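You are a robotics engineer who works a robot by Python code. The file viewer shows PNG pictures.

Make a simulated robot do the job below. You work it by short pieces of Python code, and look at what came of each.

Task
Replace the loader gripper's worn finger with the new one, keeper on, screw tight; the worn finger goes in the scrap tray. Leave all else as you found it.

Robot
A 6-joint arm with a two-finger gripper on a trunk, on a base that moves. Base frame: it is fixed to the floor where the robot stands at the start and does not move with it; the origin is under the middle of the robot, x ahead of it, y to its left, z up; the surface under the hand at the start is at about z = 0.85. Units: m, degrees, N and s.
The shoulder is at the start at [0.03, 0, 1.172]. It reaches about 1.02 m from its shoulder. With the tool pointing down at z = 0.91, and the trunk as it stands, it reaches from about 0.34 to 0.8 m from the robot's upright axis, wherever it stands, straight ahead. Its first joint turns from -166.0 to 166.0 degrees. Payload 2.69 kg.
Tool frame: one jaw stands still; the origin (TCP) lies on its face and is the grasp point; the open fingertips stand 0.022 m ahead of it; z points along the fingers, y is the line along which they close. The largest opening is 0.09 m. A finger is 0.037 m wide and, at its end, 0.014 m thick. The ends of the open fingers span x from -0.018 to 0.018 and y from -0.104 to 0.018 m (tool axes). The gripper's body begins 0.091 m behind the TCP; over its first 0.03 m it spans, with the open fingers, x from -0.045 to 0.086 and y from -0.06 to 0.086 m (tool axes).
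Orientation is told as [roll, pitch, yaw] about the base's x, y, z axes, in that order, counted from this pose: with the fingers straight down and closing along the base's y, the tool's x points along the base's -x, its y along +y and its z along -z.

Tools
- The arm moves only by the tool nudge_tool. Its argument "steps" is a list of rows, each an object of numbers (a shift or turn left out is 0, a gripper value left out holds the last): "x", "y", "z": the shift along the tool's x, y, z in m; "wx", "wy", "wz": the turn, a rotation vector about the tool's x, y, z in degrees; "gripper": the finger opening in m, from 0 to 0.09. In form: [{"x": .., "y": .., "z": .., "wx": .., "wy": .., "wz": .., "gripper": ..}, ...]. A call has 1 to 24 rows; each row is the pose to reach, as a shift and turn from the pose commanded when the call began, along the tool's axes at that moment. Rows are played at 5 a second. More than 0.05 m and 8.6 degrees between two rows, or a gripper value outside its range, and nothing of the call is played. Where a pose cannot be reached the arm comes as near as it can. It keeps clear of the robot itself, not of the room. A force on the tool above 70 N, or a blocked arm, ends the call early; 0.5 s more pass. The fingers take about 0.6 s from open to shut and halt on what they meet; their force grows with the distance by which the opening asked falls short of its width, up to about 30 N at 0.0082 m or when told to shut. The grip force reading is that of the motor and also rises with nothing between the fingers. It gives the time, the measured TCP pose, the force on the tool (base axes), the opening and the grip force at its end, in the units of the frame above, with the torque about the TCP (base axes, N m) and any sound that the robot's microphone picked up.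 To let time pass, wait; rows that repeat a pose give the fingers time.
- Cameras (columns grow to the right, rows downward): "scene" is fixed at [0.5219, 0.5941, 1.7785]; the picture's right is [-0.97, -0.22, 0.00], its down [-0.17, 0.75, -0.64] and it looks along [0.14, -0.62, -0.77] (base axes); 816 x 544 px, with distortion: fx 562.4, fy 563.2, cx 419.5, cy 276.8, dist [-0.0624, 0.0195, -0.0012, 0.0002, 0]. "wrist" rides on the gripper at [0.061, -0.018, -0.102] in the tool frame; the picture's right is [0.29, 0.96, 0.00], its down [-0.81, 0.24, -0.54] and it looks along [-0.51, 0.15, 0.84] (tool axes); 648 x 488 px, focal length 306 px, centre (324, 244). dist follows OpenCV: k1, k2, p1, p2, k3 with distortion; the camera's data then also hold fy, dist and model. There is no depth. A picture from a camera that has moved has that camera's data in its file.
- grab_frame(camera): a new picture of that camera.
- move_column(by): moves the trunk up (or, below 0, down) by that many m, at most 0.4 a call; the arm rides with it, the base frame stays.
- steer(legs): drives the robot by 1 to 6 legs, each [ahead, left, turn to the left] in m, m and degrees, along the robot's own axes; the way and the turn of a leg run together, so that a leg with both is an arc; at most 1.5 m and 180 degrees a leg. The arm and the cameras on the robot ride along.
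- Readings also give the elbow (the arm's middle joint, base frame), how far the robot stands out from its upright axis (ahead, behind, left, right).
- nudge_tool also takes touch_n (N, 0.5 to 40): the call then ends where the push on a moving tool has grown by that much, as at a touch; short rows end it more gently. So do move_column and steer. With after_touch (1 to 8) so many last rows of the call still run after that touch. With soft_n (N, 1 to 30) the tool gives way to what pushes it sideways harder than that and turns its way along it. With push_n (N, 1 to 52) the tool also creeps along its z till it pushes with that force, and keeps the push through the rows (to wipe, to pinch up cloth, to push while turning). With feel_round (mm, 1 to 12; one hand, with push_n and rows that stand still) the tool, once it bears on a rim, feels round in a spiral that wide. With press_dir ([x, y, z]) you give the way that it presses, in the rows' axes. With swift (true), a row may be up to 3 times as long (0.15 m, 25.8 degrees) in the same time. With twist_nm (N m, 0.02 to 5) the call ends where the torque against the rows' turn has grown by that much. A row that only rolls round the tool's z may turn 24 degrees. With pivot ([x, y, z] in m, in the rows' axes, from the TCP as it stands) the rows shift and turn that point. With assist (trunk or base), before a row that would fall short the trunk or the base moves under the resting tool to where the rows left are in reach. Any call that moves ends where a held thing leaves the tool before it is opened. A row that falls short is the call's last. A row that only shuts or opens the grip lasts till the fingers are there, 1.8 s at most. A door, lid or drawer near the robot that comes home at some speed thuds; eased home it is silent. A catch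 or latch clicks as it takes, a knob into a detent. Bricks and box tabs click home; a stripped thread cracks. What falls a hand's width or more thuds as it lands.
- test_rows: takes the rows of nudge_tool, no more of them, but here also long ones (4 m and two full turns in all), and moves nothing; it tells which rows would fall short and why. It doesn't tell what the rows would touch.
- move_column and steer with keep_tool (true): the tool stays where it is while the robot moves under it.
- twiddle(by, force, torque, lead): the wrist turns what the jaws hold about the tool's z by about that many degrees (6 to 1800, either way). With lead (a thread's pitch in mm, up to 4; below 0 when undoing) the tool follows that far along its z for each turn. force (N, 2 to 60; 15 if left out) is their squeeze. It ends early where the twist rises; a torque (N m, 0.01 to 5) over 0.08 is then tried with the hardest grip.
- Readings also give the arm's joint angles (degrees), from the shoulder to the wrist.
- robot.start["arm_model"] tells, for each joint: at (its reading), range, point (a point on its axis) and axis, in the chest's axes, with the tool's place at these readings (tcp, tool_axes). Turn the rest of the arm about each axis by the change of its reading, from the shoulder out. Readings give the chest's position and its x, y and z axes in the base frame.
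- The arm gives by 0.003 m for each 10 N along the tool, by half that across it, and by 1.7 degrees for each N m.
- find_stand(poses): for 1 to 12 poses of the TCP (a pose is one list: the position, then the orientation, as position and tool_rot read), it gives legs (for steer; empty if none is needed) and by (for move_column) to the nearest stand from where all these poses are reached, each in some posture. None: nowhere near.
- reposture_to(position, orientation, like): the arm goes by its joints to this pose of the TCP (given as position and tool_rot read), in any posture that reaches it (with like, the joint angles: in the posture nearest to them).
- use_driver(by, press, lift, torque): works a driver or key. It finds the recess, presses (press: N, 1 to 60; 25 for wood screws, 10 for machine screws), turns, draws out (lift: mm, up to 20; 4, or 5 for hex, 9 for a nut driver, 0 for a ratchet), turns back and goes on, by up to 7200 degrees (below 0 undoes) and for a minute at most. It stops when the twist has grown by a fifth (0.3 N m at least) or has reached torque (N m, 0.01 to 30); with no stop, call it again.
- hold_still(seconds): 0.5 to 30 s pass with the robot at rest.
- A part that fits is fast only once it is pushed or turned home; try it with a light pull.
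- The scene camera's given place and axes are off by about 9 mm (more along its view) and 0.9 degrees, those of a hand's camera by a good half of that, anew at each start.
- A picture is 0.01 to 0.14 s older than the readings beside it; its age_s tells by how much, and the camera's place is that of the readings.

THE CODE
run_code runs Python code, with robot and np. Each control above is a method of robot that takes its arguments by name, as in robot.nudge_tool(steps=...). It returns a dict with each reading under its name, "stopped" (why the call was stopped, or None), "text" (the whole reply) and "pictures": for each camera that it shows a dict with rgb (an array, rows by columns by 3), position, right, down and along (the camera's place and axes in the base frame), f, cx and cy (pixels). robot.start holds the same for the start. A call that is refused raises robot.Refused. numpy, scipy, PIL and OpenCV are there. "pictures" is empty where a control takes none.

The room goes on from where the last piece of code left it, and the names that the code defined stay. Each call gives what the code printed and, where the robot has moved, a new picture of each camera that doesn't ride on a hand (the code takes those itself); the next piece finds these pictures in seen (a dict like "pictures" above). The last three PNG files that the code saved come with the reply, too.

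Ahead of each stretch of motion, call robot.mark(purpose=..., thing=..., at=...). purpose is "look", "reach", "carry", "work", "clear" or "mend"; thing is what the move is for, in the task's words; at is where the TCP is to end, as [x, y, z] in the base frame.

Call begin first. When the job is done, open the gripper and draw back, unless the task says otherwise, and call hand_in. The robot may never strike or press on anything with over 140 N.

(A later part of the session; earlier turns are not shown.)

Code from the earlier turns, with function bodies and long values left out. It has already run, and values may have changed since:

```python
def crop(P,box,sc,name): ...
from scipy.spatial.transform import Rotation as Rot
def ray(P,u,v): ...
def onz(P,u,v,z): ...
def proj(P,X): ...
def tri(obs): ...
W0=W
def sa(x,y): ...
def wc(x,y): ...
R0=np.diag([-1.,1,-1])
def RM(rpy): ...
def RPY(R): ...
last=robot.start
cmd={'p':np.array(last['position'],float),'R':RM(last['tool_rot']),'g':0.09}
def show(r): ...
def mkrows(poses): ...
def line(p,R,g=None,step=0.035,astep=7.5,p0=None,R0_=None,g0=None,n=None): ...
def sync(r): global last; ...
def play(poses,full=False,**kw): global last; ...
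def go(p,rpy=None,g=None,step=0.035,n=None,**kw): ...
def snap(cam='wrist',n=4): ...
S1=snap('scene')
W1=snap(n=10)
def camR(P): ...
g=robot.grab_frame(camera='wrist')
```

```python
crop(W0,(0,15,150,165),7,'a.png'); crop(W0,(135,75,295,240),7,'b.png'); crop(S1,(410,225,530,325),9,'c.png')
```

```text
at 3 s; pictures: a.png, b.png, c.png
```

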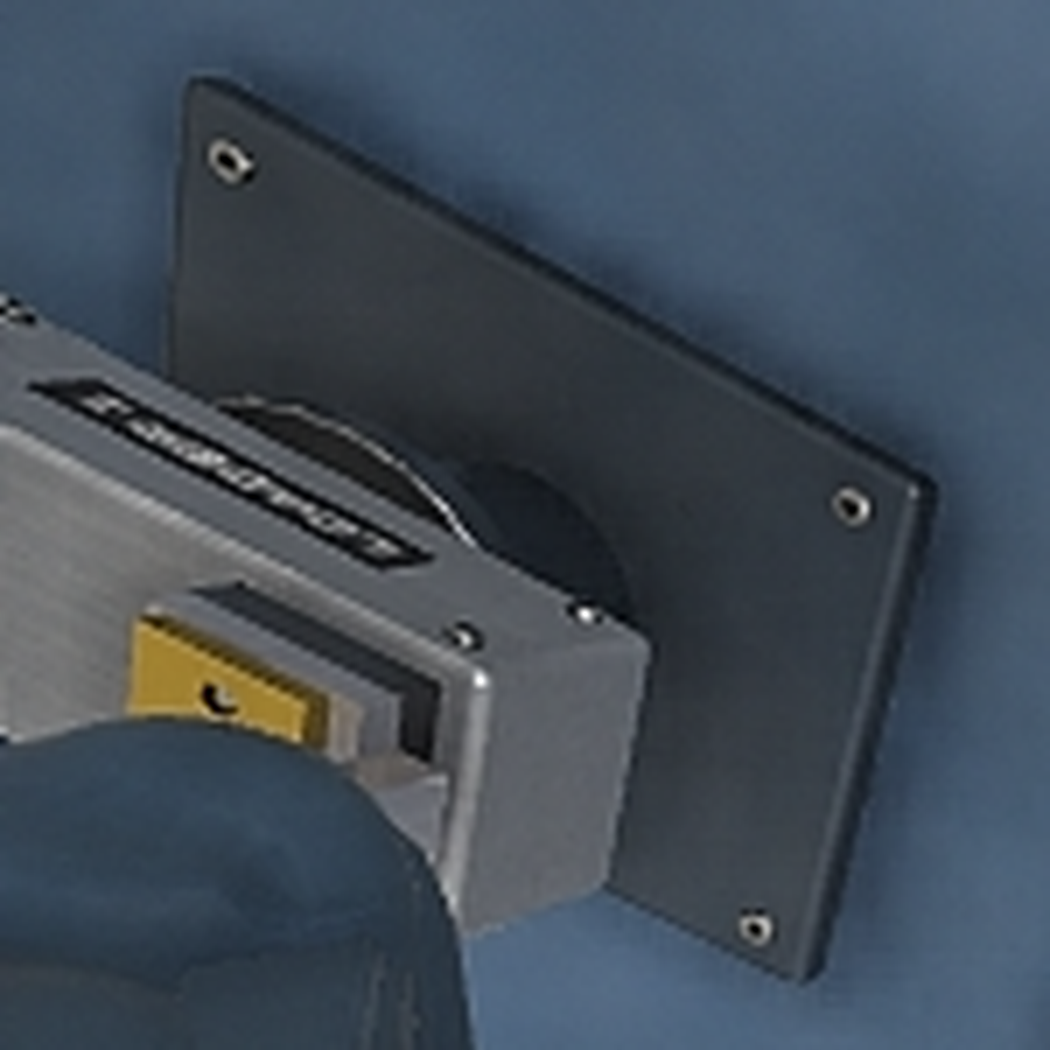

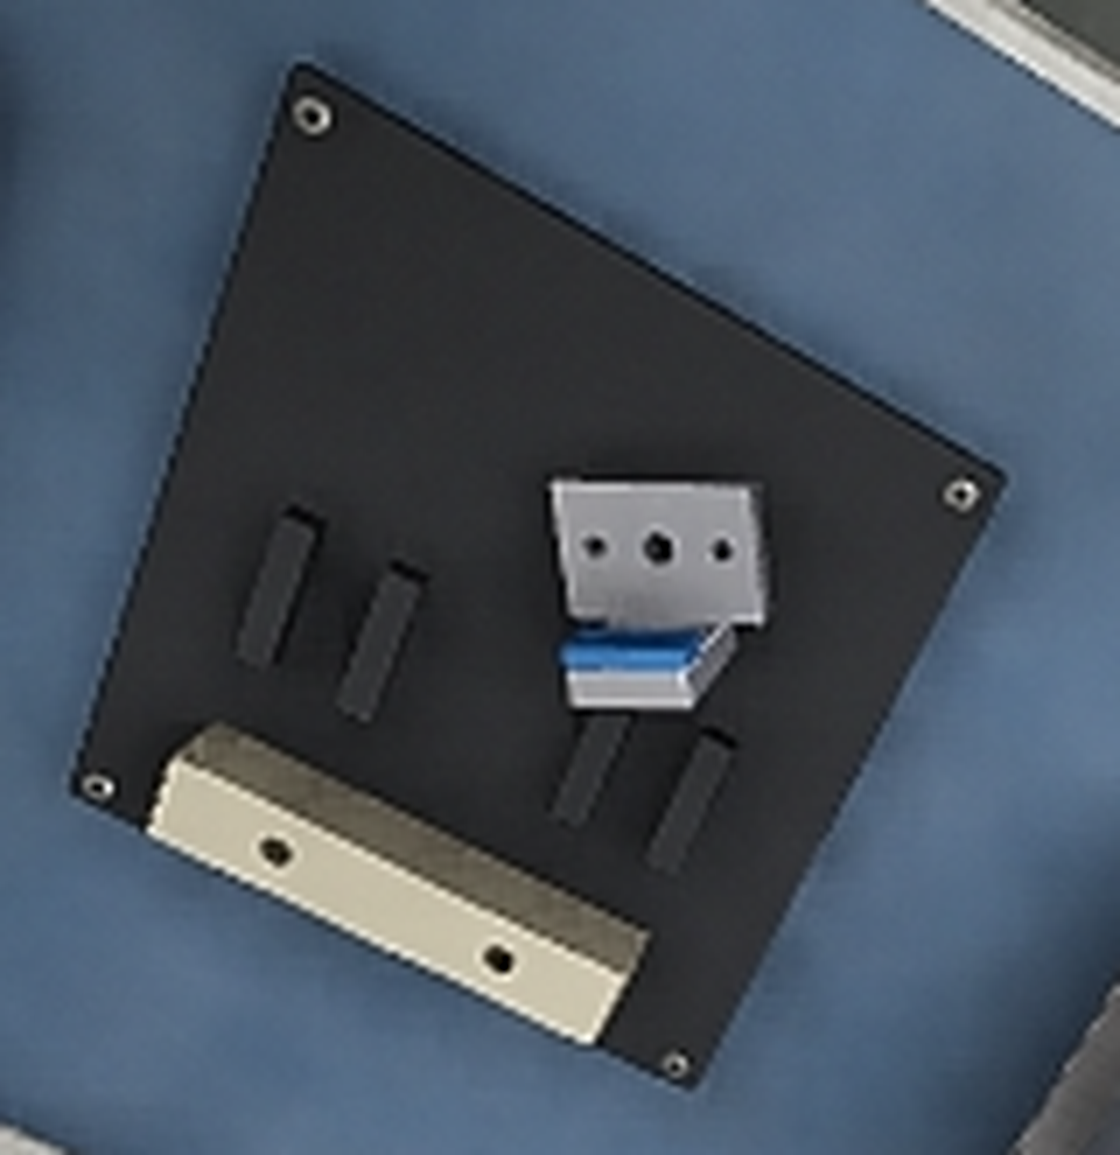

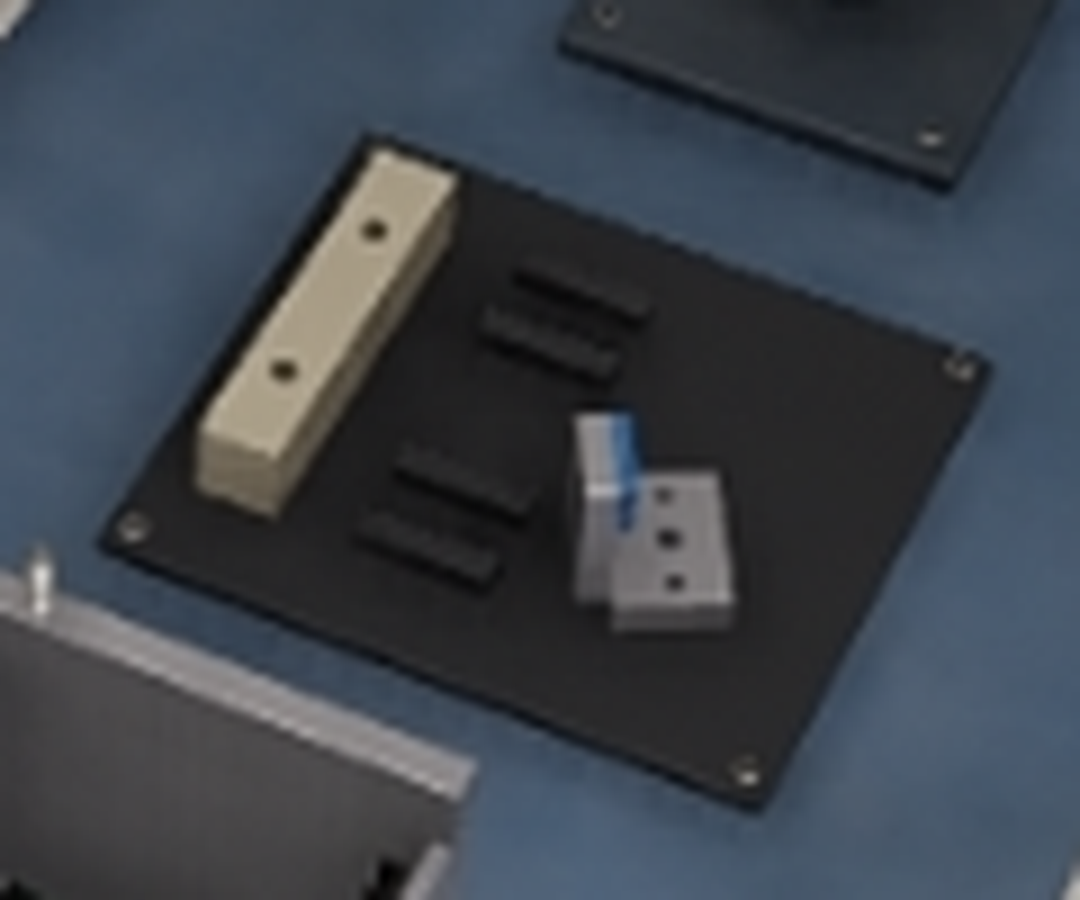

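```python
from scipy.optimize import least_squares
V={'W0':W0,'W1':W1,'S':S1}
OBS={}
def add(view,off,sc,d,sig=0.3):
    for k,(x,y) in d.items(): OBS[(view,k)]=(off[0]+x/sc,off[1]+y/sc,sig)
add('W0',(0,15),7,dict(bNR=(229,161),bNL=(851,507),bFL=(755,928),gkN=(219,697),gkc1=(136,620),gkc2=(308,700)))
add('W0',(135,75),7,dict(kNR=(311,116),kNL=(960,493),kFL=(676,1064),kFR=(97,786),h1=(276,852),h2=(499,959),nC=(657,548),nR=(595,546),nL=(722,550),nf1=(553,481),nf2=(751,485),nt1=(571,707),nt2=(690,708),blk1=(146,829),blk2=(593,1044),blk3=(628,976),blk4=(174,758)))
add('W1',(375,90),6,dict(kNR=(384,104),kNL=(999,311),kFR=(65,804),h1=(293,828),h2=(496,883),nC=(687,445),nR=(622,459),nL=(753,431),nf1=(587,403),nf2=(798,360),nt1=(695,618),nt2=(821,593),blk1=(169,839),blk3=(618,877),blk4=(208,764)))
add('W1',(245,105),8,dict(bNL=(1040,124),gkN=(888,548),gkc1=(812,470),gkc2=(1000,519),wkN=(355,395),wkF=(301,620),wkc1=(262,317),wkc2=(468,367),wkc3=(383,697),wkc4=(195,657),wt1=(53,644),wt2=(92,422),gt1=(1119,709),gt2=(1038,906),scr=(320,527)))
add('W1',(0,0),2,dict(bNR=(572.5,183.5)))
add('W1',(105,0),8,dict(rest1=(1011,148),rest2=(936,833),rest3=(150,597),ktip=(878,316),kshort=(153,382),kbend=(104,84)),0.5)
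add('S',(410,225),9,dict(kNR=(959,365),kNL=(746,773),kFL=(133,528),h1=(374,230),h2=(283,371),nC=(669,538),nR=(664,495),nL=(675,582),nf1=(720,473),nf2=(733,603),nt1=(577,415),nt2=(586,489),bNL=(931,135),bFL=(607,13)),0.4)
add('S',(460,130),9,dict(bNR=(626,737),gkN=(452,557),wkF=(444,383),wkN=(540,407),scr=(492,378),wkc3=(402,403),wkc2=(545,443),wkc1=(577,392),wkc4=(434,352),wt1=(490,250),wt2=(578,272),gt1=(430,526),gt2=(333,498)),0.6)
add('S',(460,130),8,dict(rest1=(785,586),rest2=(528,503),rest3=(641,303),ktip=(733,513),kshort=(720,324),kbend=(817,334)),0.6)
def rc(a,b): 
    u,_,v=np.linalg.svd(a); return u@v
LEVEL=[['kNR','kNL','kFL','kFR'],['bNR','bNL','bFL'],['h1','h2','blk1','blk2','blk3','blk4'],['nC','nR','nL','nf1','nf2'],['gkN','gkc1','gkc2','wkN','wkF','wkc1','wkc2','wkc3','wkc4'],['wt1','wt2','gt1','gt2'],['rest1','rest2','rest3'],['nt1','nt2']]
PT={};CAL={}
EXTRA=[]
def fixcam(P,dm,dv,df=0):
    R=rc(camR(P),0); Q=dict(P)
    Q['position']=P['position']+R@dm[:3]+dv[:3]
    R2=Rot.from_rotvec(dv[3:]).as_matrix()@R@Rot.from_rotvec(dm[3:]).as_matrix()
    Q['right'],Q['down'],Q['along']=R2.T; Q['f']=P['f']+df
    return Q
def BA(verbose=True,sp=0.0005,sr=0.08):
    global VC
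    names=sorted({k for v,k in OBS if sum(1 for vv,kk in OBS if kk==k)>=2})
    wv=[v for v in V if v!='S']
    x0=[np.zeros(13+6*len(wv))]+[PT[k] if k in PT else tri([(V[v],*OBS[(v,kk)][:2]) for v,kk in OBS if kk==k])[0] for k in names]
    x0=np.concatenate(x0); o=13+6*len(wv)
    def cams(x):
        C={v:fixcam(V[v],x[:6],x[13+6*i:19+6*i],x[12]) for i,v in enumerate(wv)}; C['S']=fixcam(V['S'],x[6:12],np.zeros(6)); return C
    idx={k:i for i,k in enumerate(names)}
    byv={v:[k for vv,k in OBS if vv==v and k in idx] for v in V}
    arr={v:(np.array([idx[k] for k in byv[v]],int),np.array([OBS[(v,k)] for k in byv[v]])) for v in V if byv[v]}
    def f(x):
        C=cams(x); X=x[o:].reshape(-1,3); r=[]
        for v,(ii,ob) in arr.items(): r.append(((proj(C[v],X[ii]).T-ob[:,:2])/ob[:,2:]).ravel())
        r+= [x[:3]/0.003,x[3:6]/np.radians(.35),x[6:9]/0.007,x[9:12]/np.radians(.6),x[12:13]/0.5]
        for i in range(len(wv)): r+=[x[13+6*i:16+6*i]/sp,x[16+6*i:19+6*i]/np.radians(sr)]
        for L in LEVEL:
            z=np.array([X[idx[k],2] for k in L if k in idx])
            if len(z)>1: r.append((z-z.mean())/0.0002)
        for e in EXTRA: r.append(np.atleast_1d(e(lambda k:X[idx[k]],x)))
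        return np.concatenate(r)
    s=least_squares(f,x0,loss='soft_l1',x_scale='jac',max_nfev=40)
    x=s.x; cov=np.linalg.inv(s.jac.T@s.jac); sd=np.sqrt(np.diag(cov))
    VC=cams(x); CAL['w']=x[:6];CAL['s']=x[6:12];CAL['df']=x[12]
    for k in names: PT[k]=x[o+3*idx[k]:o+3*idx[k]+3]
    print('cost',s.cost,'n',len(s.fun)-len(x),'wrist',x[:3]*1e3,np.degrees(x[3:6]),'sd',sd[:3]*1e3,'df',x[12]); print('scene',x[6:9]*1e3,np.degrees(x[9:12]))
    for i,v in enumerate(wv): print(v,(x[13+6*i:16+6*i]*1e3).round(2),np.degrees(x[16+6*i:19+6*i]).round(2))
    for (v,k),ob in OBS.items():
        if k in idx:
            e=proj(VC[v],PT[k])-ob[:2]
            if np.linalg.norm(e)>2.5*ob[2]: print('  res',v,k,e)
    if verbose:
        for k in (names if verbose is True else verbose): print(k,PT[k],(sd[o+3*idx[k]:o+3*idx[k]+3]*1e3).round(1))
BA()
```

```text
cost 18.403247062717092 n 102 wrist [-0.9801 -0.6017 -0.0576] [ 0.5655 -0.1248  0.0959] sd [2.8299 2.8298 2.897 ] df 0.0017206066717599877
scene [ 2.0288  3.8615 -6.3953] [-0.0414 -0.0644  0.0902]
W0 [ 0.02 -0.12  0.11] [-0.02  0.01  0.02]
W1 [-0.    0.09 -0.12] [ 0.02  0.   -0.02]
bFL [ 0.5956 -0.3167  0.8653] [3.9 3.3 3.6]
bNL [ 0.5088 -0.2941  0.8653] [3.6 3.1 3.6]
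bNR [ 0.4827 -0.3944  0.8653] [3.5 3.2 3.6]
blk1 [ 0.6403 -0.2429  0.8817] [4.  3.4 3.5]
blk3 [ 0.6466 -0.1405  0.8817] [4.1 3.4 3.5]
blk4 [ 0.6219 -0.2375  0.8817] [3.9 3.3 3.5]
gkN [ 0.5339 -0.3235  0.9762] [3.4 3.1 3.3]
gkc1 [ 0.5256 -0.3326  0.9763] [3.3 3.1 3.3]
gkc2 [ 0.5305 -0.3114  0.9761] [3.4 3.1 3.3]
gt1 [ 0.5408 -0.3018  1.0034] [3.3 3.1 3.3]
gt2 [ 0.5634 -0.3073  1.0034] [3.4 3.2 3.3]
h1 [ 0.6371 -0.216   0.8817] [3.9 3.4 3.5]
h2 [ 0.6494 -0.1677  0.8817] [4.  3.4 3.5]
kFL [ 0.6772 -0.1302  0.8616] [4.4 3.5 3.5]
kFR [ 0.6434 -0.2621  0.8617] [4.1 3.4 3.5]
kNL [ 0.5266 -0.0918  0.8616] [3.8 3.2 3.5]
kNR [ 0.493  -0.2231  0.8616] [3.6 3.1 3.5]
kbend [ 0.4176 -0.5529  0.869 ] [3.4 4.2 5.8]
kshort [ 0.4478 -0.5605  0.8613] [3.5 4.3 5.8]
ktip [ 0.4376 -0.4642  0.8677] [3.4 3.4 4.8]
nC [ 0.5536 -0.1489  0.8679] [3.8 3.2 3.5]
nL [ 0.5503 -0.1362  0.8678] [3.8 3.2 3.5]
nR [ 0.5568 -0.1612  0.8679] [3.8 3.2 3.5]
nf1 [ 0.5459 -0.1712  0.8678] [3.7 3.2 3.5]
nf2 [ 0.5358 -0.1324  0.8679] [3.7 3.2 3.5]
nt1 [ 0.5783 -0.1542  0.9001] [3.8 3.2 3.4]
nt2 [ 0.5721 -0.1316  0.9002] [3.7 3.2 3.4]
rest1 [ 0.4192 -0.4483  0.856 ] [3.4 3.2 4.5]
rest2 [ 0.4987 -0.4688  0.856 ] [3.6 3.4 4.5]
rest3 [ 0.4728 -0.5715  0.856 ] [3.6 3.9 4.5]
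scr [ 0.5318 -0.3849  0.9819] [3.4 3.1 3.8]
wkF [ 0.5444 -0.388   0.9762] [3.4 3.2 3.3]
wkN [ 0.5193 -0.3814  0.9762] [3.3 3.1 3.3]
wkc1 [ 0.5115 -0.3908  0.9762] [3.3 3.1 3.3]
wkc2 [ 0.516  -0.3694  0.9762] [3.3 3.1 3.3]
wkc3 [ 0.5533 -0.379   0.9762] [3.5 3.2 3.3]
wkc4 [ 0.5491 -0.4     0.9762] [3.4 3.2 3.3]
wt1 [ 0.5375 -0.4094  1.0033] [3.4 3.2 3.3]
wt2 [ 0.515  -0.4037  1.0034] [3.3 3.1 3.3]
at 3 s; pictures: none, as the robot has not moved
```

```python
def enh(P,g=0.6):
    a=(P['rgb'] if isinstance(P,dict) else P)/255.; return (np.clip(a**g,0,1)*255).astype(np.uint8)
crop(enh(W1),(290,175,450,400),5,'a.png'); crop(enh(S1,.7),(490,10,610,150),8,'b.png'); crop(enh(W0),(0,100,120,400),4,'c.png')
```

```text
at 3 s; pictures: a.png, b.png, c.png
```

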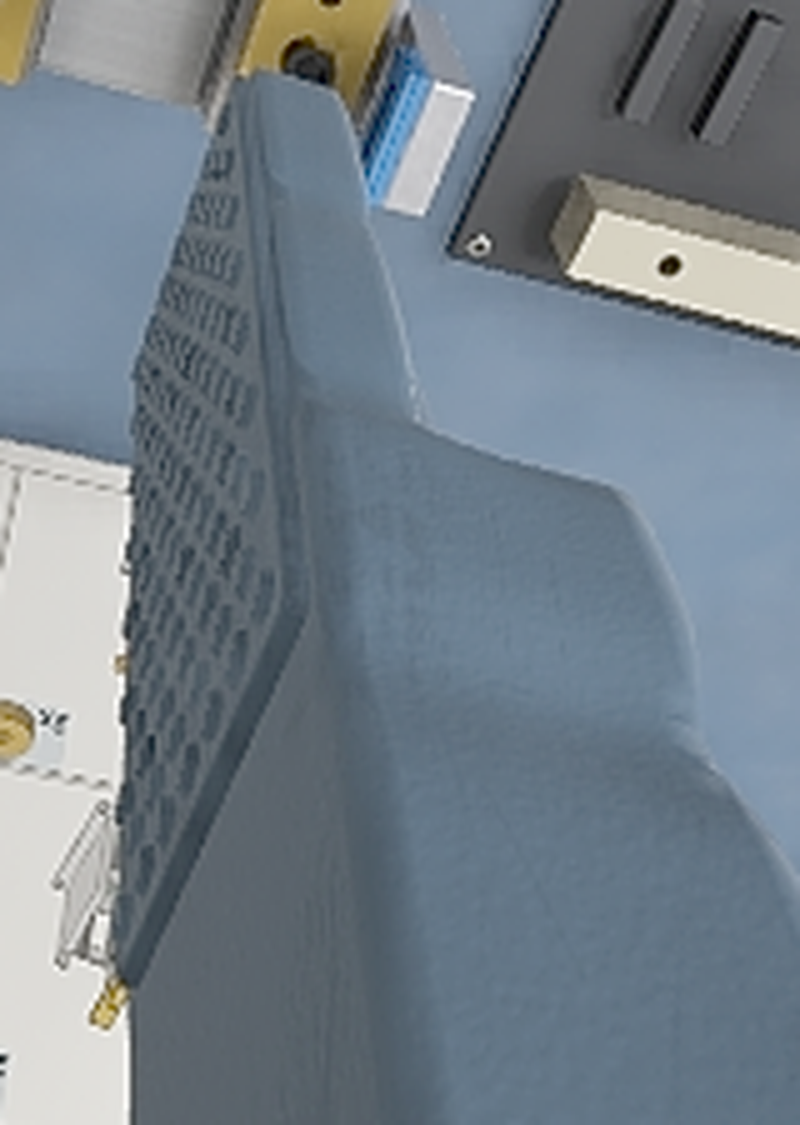

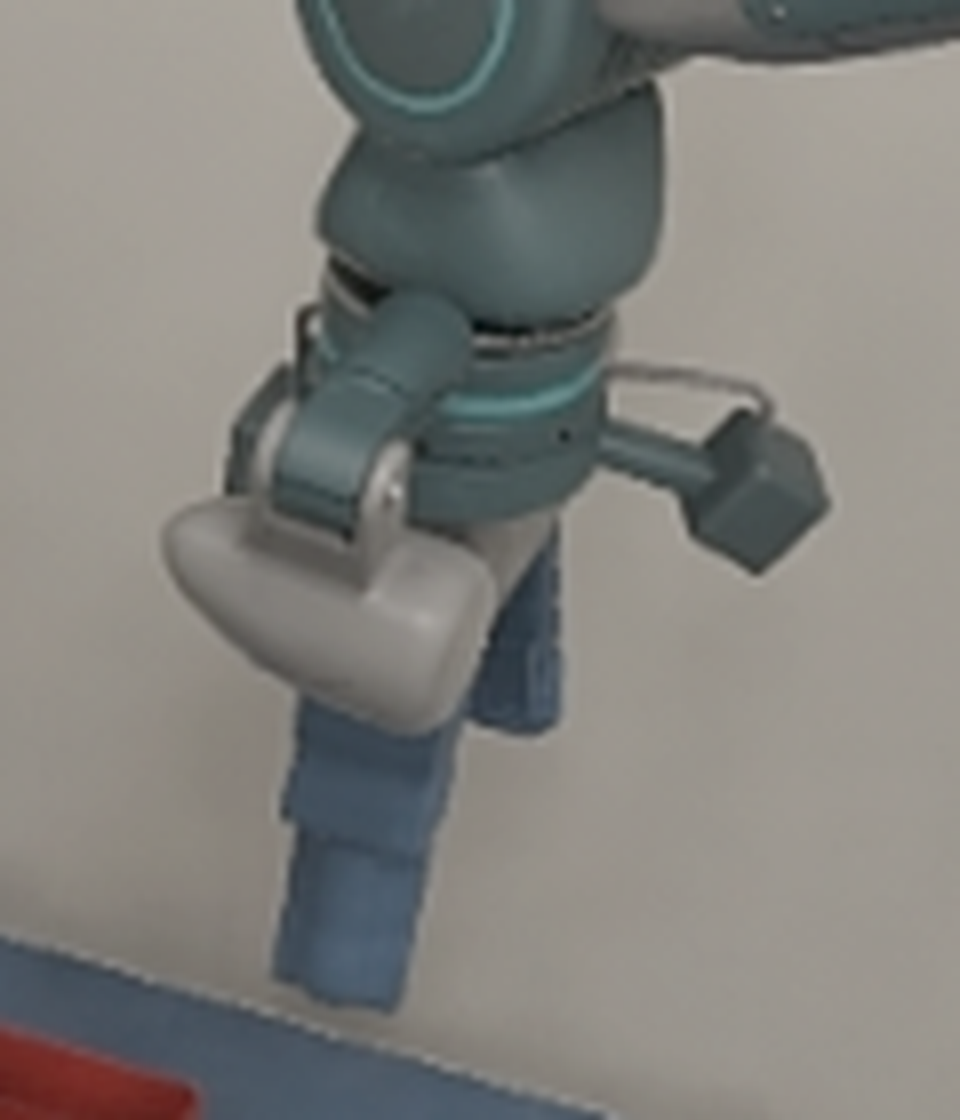

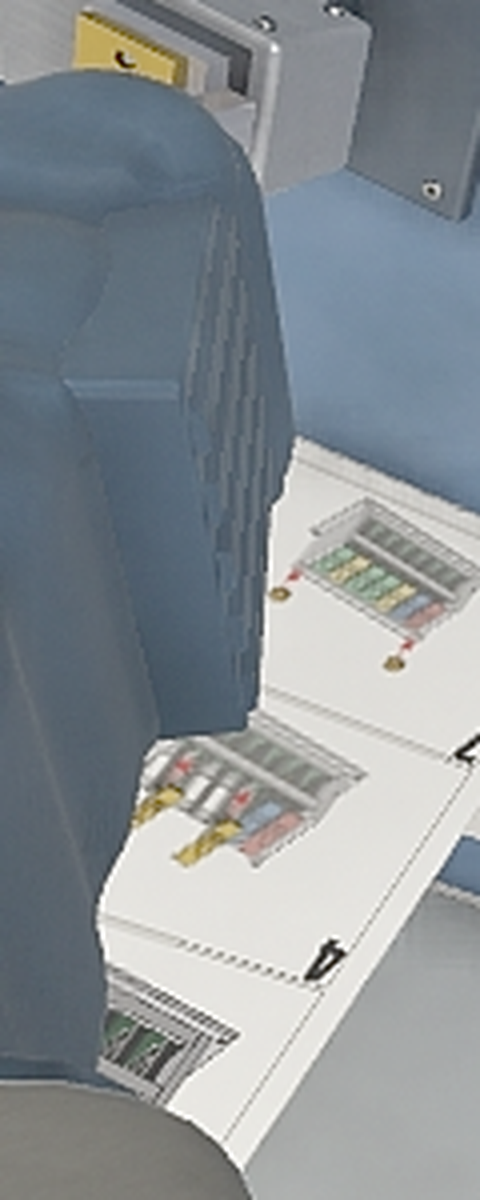

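```python
Rm=rc(np.mean([RM(P['rpy']).T@camR(P) for P in (W0,W1)],0),0)
TC={'position':np.array([0.061,-0.018,-0.1025]),'right':Rm[:,0],'down':Rm[:,1],'along':Rm[:,2],'f':306.5,'cx':324.,'cy':244.}
def onplane(P,u,v,n,c):
    o,d=ray(P,u,v); n=np.array(n,float); return o+d*(c-o@n)/(d@n)
T=fixcam(TC,CAL['w'],np.zeros(6))
pad=[(290+x/5,175+y/5) for x,y in [(238,78),(133,375),(283,597),(112,965)]]
for u,v in pad: print(onplane(T,u,v,[0,1,0],0), onplane(T,u,v,[1,0,0],0.0183), onplane(T,u,v,[1,0,0],-0.0183))
for x,y in [(338,92),(420,425),(620,487)]: print(onplane(T,290+x/5,175+y/5,[1,0,0],0.0183))
for X in [(.0183,0,.022),(-.0183,0,.022),(.0183,.014,.022),(0,0,0)]:
    print(X,(proj(T,X)-[290,175])*5, (proj(VC['S'],W1['tcp']+RM(W1['rpy'])@X)-[490,10])*8)
```

```text
[0.0161 0.     0.0181] [ 0.0183 -0.0009  0.0123] [-0.0183  0.0146  0.1099]
[-0.0162  0.      0.0202] [ 0.0183 -0.0085 -0.0343] [-0.0183  0.0005  0.0236]
[ 0.0157  0.     -0.0462] [ 0.0183 -0.0011 -0.0494] [-0.0183  0.0142 -0.0044]
[-0.0154  0.     -0.0448] [ 0.0183 -0.0084 -0.07  ] [-0.0183  0.0007 -0.0426]
[0.0183 0.0078 0.0155]
[ 0.0183  0.0081 -0.0321]
[ 0.0183  0.0199 -0.0333]
(0.0183, 0, 0.022) [244.1705  37.4094] [ 408.1296 1008.9222]
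(-0.0183, 0, 0.022) [127.3905 382.7768] [268.5199 967.1666]
(0.0183, 0.014, 0.022) [398.6105  81.6811] [ 388.9887 1039.4093]
(0, 0, 0) [183.2248 350.1756] [351.447  912.7394]
at 3 s; pictures: none, as the robot has not moved
```

```python
robot.mark(purpose='reach',thing="hex key",at=[0.428,-0.515,0.88])
r=go([0.475,-0.43,1.07],[0,5,-58],g=0.039)
W2=snap(n=8); S2=snap('scene',8)
crop(W2,(0,0,648,488),2,'a.png'); crop(enh(S2,.7),(490,30,610,170),8,'b.png')
```

```text
{'stopped': None, 'time_s': 5.0, 'position': [0.4752, -0.4296, 1.0721], 'tool_rot': [0.3, 4.9, -57.8], 'wrist_force': [0.6, -0.1, -0.7], 'torque': [-0.02, 0.02, 0.0], 'grip_width': 0.0393, 'grip_force': 0.1, 'joint angles': [44.6, 39.4, 0.0, 79.7, 1.5, 65.5, 12.6]}
at 5 s; pictures: scene, a.png, b.png
```

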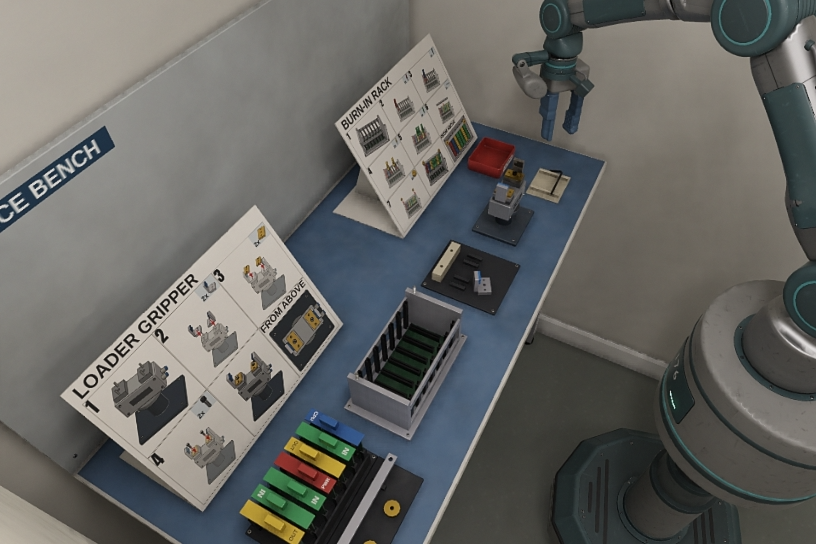

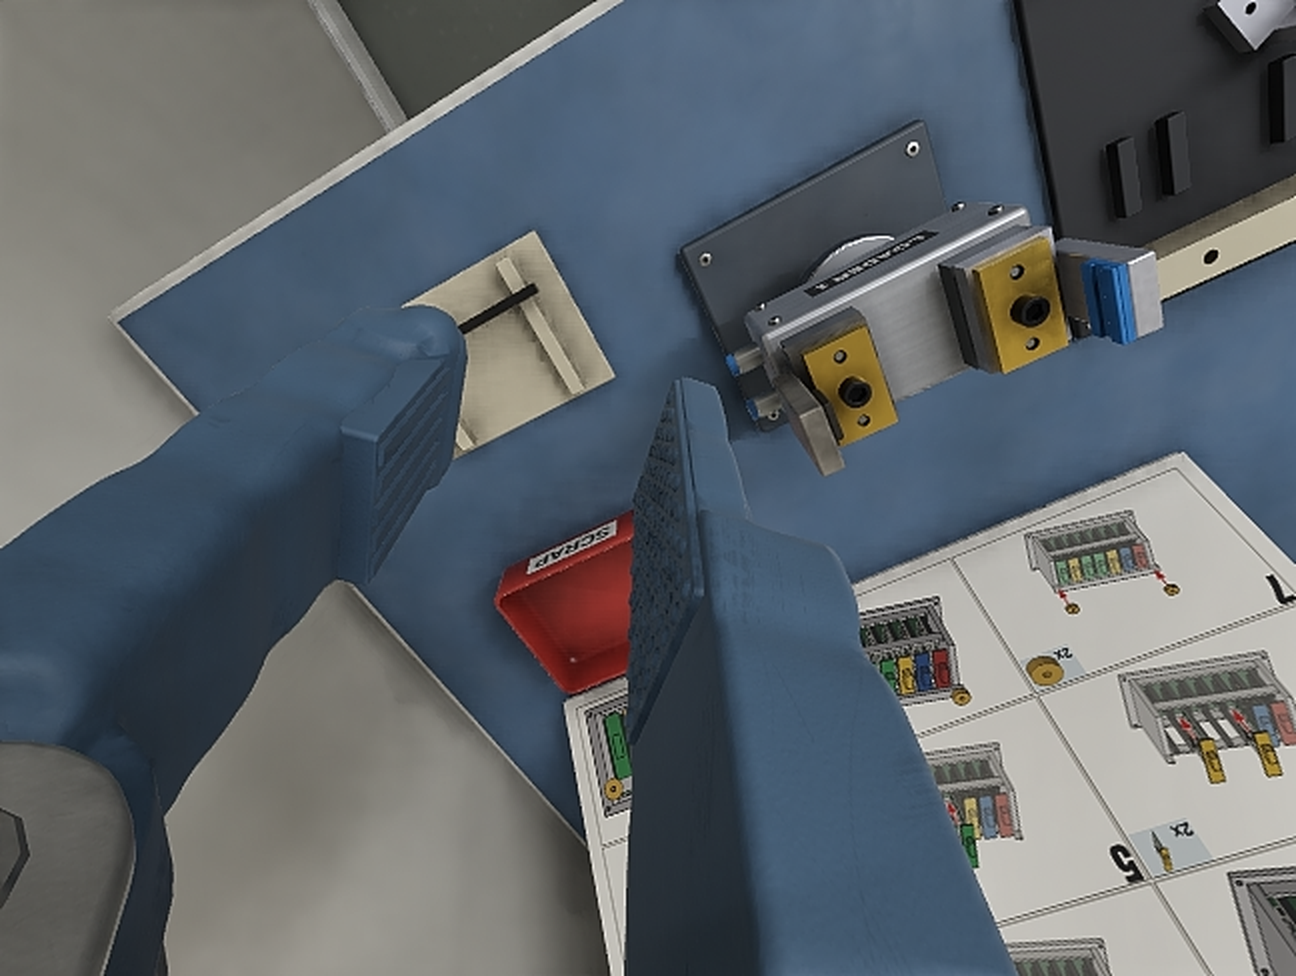

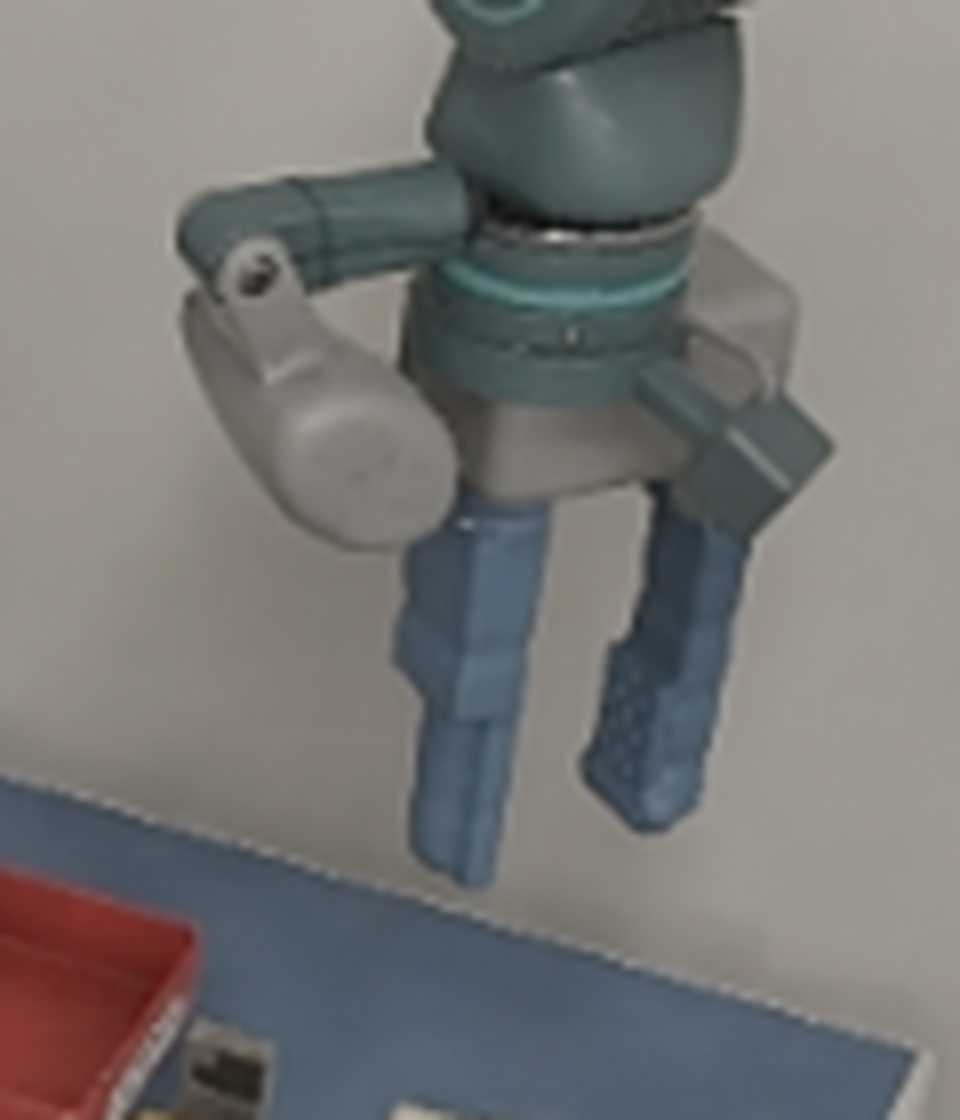

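```python
crop(enh(W2),(150,140,260,305),7,'a.png'); crop(enh(W2,.7),(335,110,465,245),8,'b.png'); crop(enh(W2,.7),(440,0,648,200),5.5,'c.png')
```

```text
at 5 s; pictures: a.png, b.png, c.png
```

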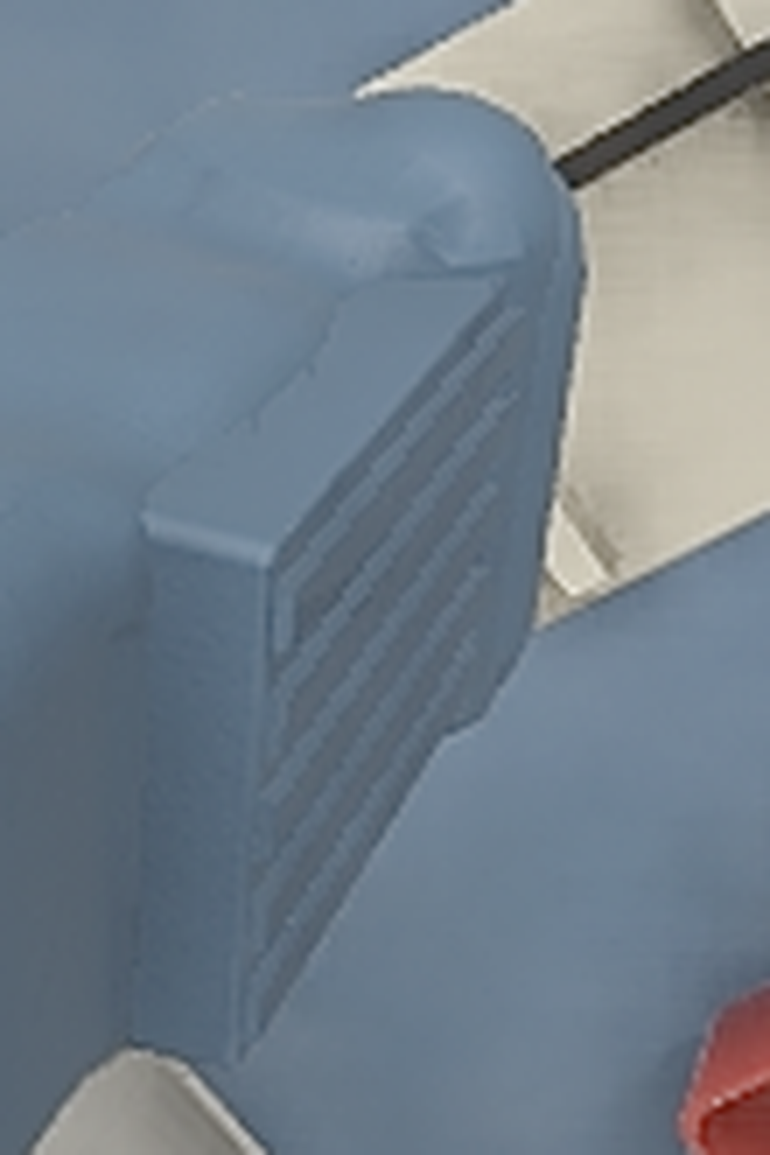

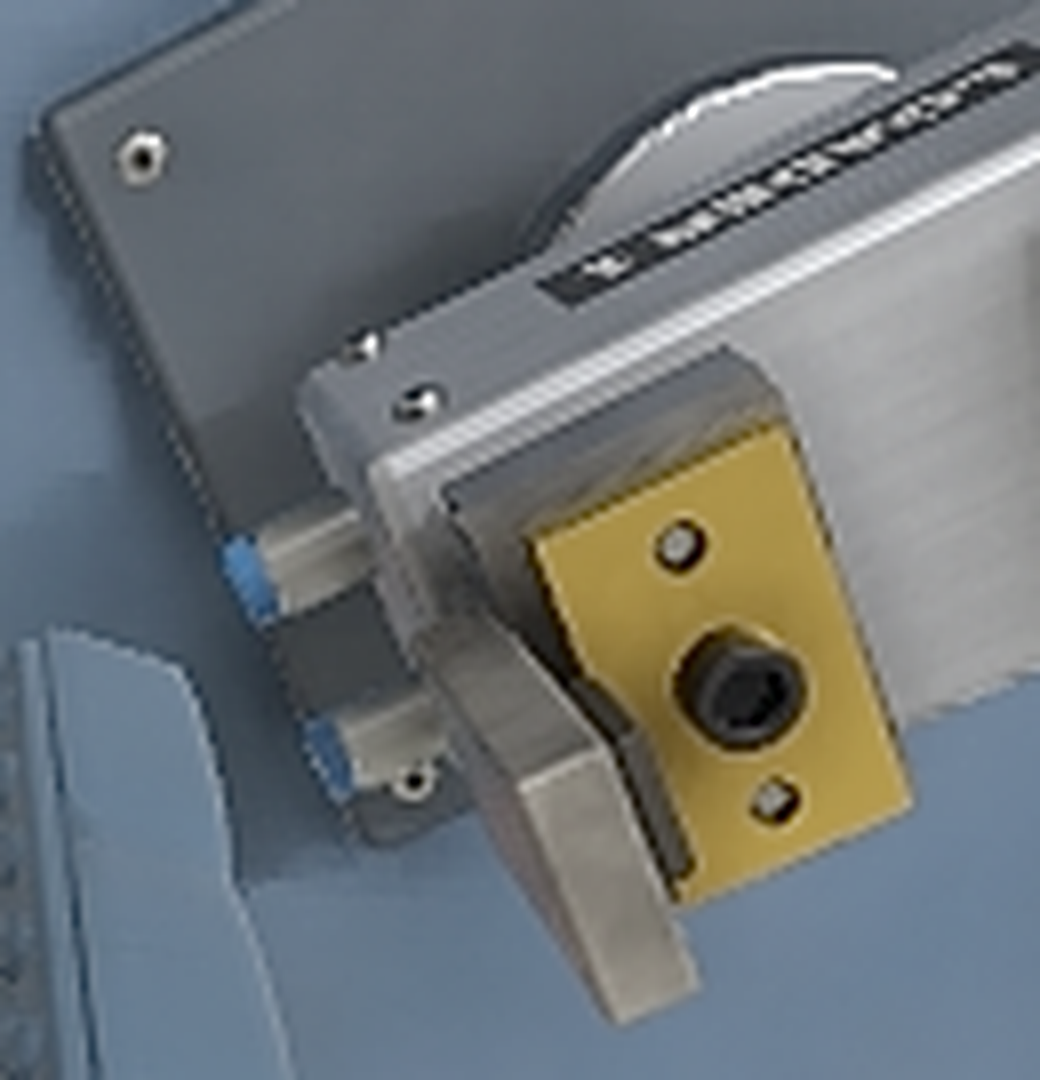

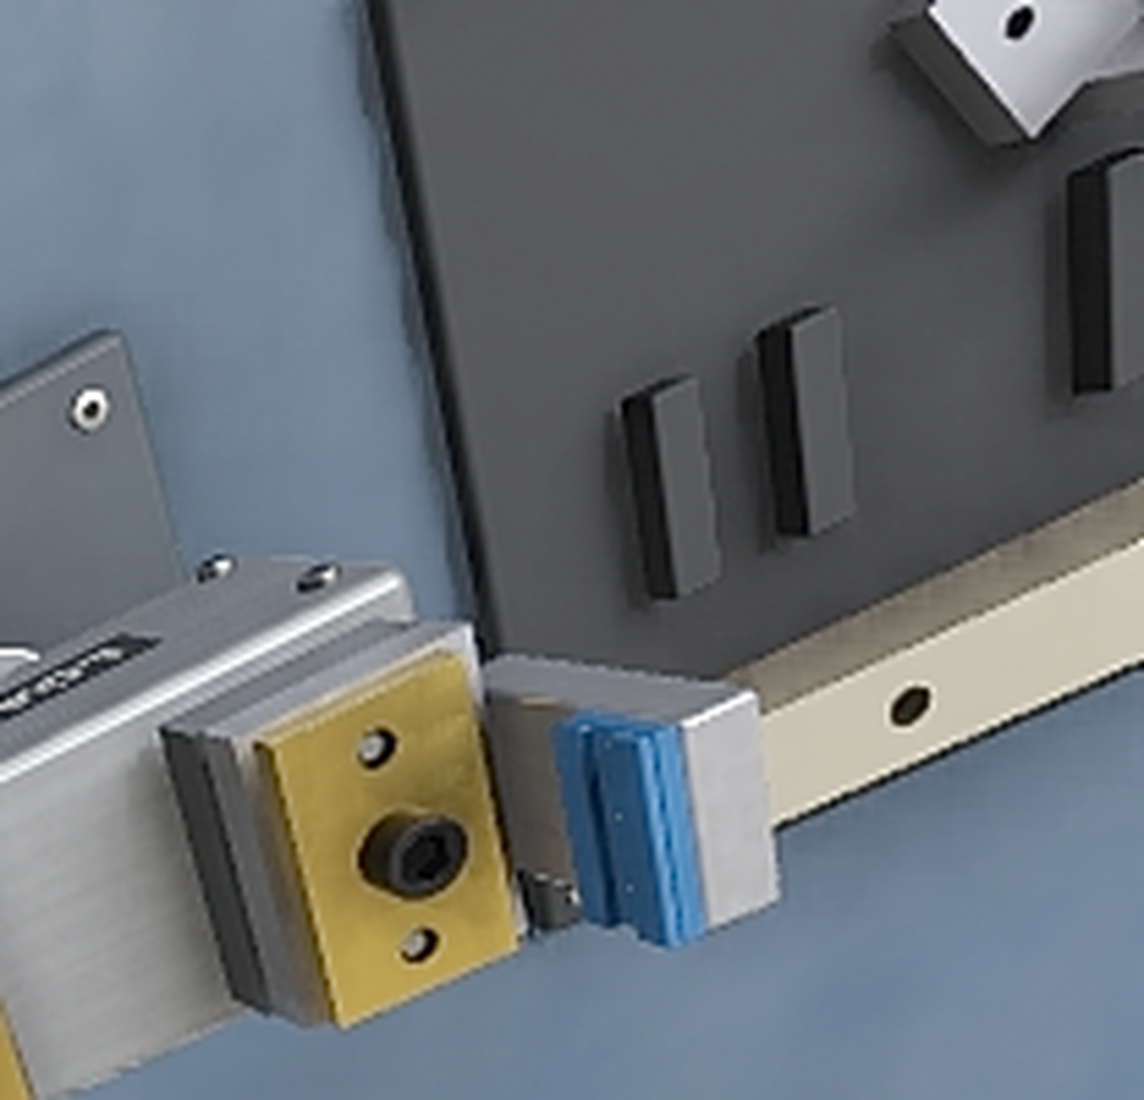

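```python
V['W2']=W2
add('W2',(335,110),8,dict(bNR=(142,158),wkN=(681,546),wkF=(776,802),wkc1=(533,543),wkc2=(786,424),wkc3=(913,803),scr=(747,697),wt1=(617,1024),wt2=(521,782)))
add('W2',(440,0),5.5,dict(bNL=(90,409),h1=(910,706),nR=(1019,22),gkN=(376,748),gkc1=(270,750),gkc2=(461,657),gt1=(755,690),gt2=(779,901)))
add('W2',(0,0),2,dict(rest1=(534,231),rest2=(614,377),ktip=(536,288)),0.6)
OBS[('W1','scr')]=(245+320/8,105+528/8,0.4)
BA(['scr','wkN','wkF','h1','ktip','kbend','kshort','rest1','wt1'])
T=fixcam(TC,CAL['w'],np.zeros(6))
def sym(T,a,b):
    s=least_squares(lambda x:np.r_[proj(T,[x[0],x[1],x[2]])-a,proj(T,[-x[0],x[1],x[2]])-b],[.015,-.03,0]); return s.x,s.fun
def px(o,s,p): return np.array(o)+np.array(p)/s
print('fixed tip',sym(T,pad[0],pad[1])); print('fixed back',sym(T,pad[2],pad[3]))
for n,o,s,a,b in [('39 back',(150,140),7,(272,560),(237,1062)),('39 front',(150,140),7,(512,272),(443,738)),('39 tip',(150,140),7,(585,215),(530,660)),('90 back',(0,100),4,(182,390),(246,728)),('90 front',(0,100),4,(212,198),(272,505))]:
    print(n,sym(T,px(o,s,a),px(o,s,b)))
# cross-check with the scene camera
def tool2w(P,X): return P['tcp']+RM(P['rpy'])@np.array(X)
def w2tool(P,X): return RM(P['rpy']).T@(np.array(X)-P['tcp'])
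for n,a,b in [('back near',(272,560),(650,688)),('back far',(237,1062),(610,648)),('front far',(443,738),(590,745))]:
    X,e=tri([(VC['W2'],*px((150,140),7,a)),(VC['S'],*px((490,30),8,b))]); print(n,w2tool(W2,X),e)
```

```text
cost 36.07295368163635 n 142 wrist [-0.4746  1.6293  1.1078] [ 0.729  -0.0473  0.0259] sd [1.1379 1.8944 2.9044] df -0.041059998187659846
scene [ 0.9516  3.2532 -7.2694] [-0.1396 -0.0935 -0.0165]
W0 [ 0.04 -0.11  0.15] [-0.03  0.02  0.02]
W1 [-0.01  0.22 -0.46] [-0.   -0.01 -0.03]
W2 [-0.02 -0.12  0.2 ] [ 0.02 -0.01  0.  ]
  res W1 wkc1 [ 0.0213 -0.8392]
scr [ 0.5339 -0.384   0.9805] [1.7 1.3 3.7]
wkN [ 0.5211 -0.3806  0.9756] [1.6 1.3 3.5]
wkF [ 0.5464 -0.387   0.9756] [1.7 1.3 3.5]
h1 [ 0.6386 -0.2146  0.8809] [2.1 1.6 3.6]
ktip [ 0.4394 -0.4646  0.8653] [1.5 1.7 4.8]
kbend [ 0.4193 -0.5533  0.8669] [1.6 3.  5.9]
kshort [ 0.4496 -0.5609  0.8591] [1.7 3.1 5.9]
rest1 [ 0.4206 -0.4485  0.8535] [1.5 1.5 4.6]
wt1 [ 0.5395 -0.4086  1.0023] [1.7 1.4 3.5]
fixed tip (array([0.0151, 0.0007, 0.0156]), array([-0.2941, -0.1005,  0.3299,  0.1128]))
fixed back (array([ 0.0144,  0.0008, -0.0472]), array([-0.6684, -0.2946,  0.8023,  0.3537]))
39 back (array([ 0.0129, -0.0416, -0.03  ]), array([ 0.1918,  0.0145, -0.2225, -0.0168]))
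39 front (array([ 0.0141, -0.041 , -0.0011]), array([-0.5589, -0.0726,  0.6344,  0.0824]))
39 tip (array([ 0.0142, -0.0394,  0.0086]), array([ 0.7333,  0.109 , -0.8253, -0.1227]))
90 back (array([ 0.0131, -0.0721, -0.036 ]), array([-0.1365,  0.0263,  0.1617, -0.0312]))
90 front (array([ 0.0135, -0.0872, -0.0113]), array([ 1.1516, -0.1869, -1.325 ,  0.2151]))
back near [ 0.008  -0.0424 -0.0259] [0.0016, 0.0016]
back far [-0.0194 -0.0443 -0.0239] [0.0007, 0.0007]
front far [-0.0194 -0.0435  0.0053] [0.0004, 0.0004]
at 5 s; pictures: none, as the robot has not moved
```

```python
r=go([0.405,-0.555,0.96],[0,25,-102.7],g=0.014)
W3=snap(n=8); S3=snap('scene',8)
crop(W3,(0,0,648,488),2,'a.png'); crop(enh(S3,.7),(510,70,620,210),8,'b.png')
```

```text
{'stopped': 'stopped in row 7: the arm was blocked (hand on something outside); the commanded pose is now the measured one', 'time_s': 7.2, 'position': [0.4045, -0.5513, 0.9622], 'tool_rot': [0.3, 24.9, -102.0], 'wrist_force': [1.1, 0.1, 0.0], 'torque': [0.06, -0.02, -0.04], 'grip_width': 0.0142, 'grip_force': 0.1, 'joint angles': [61.6, 64.6, 0.0, 51.6, 16.3, 83.3, 35.7]}
at 7 s; pictures: scene, a.png, b.png
```

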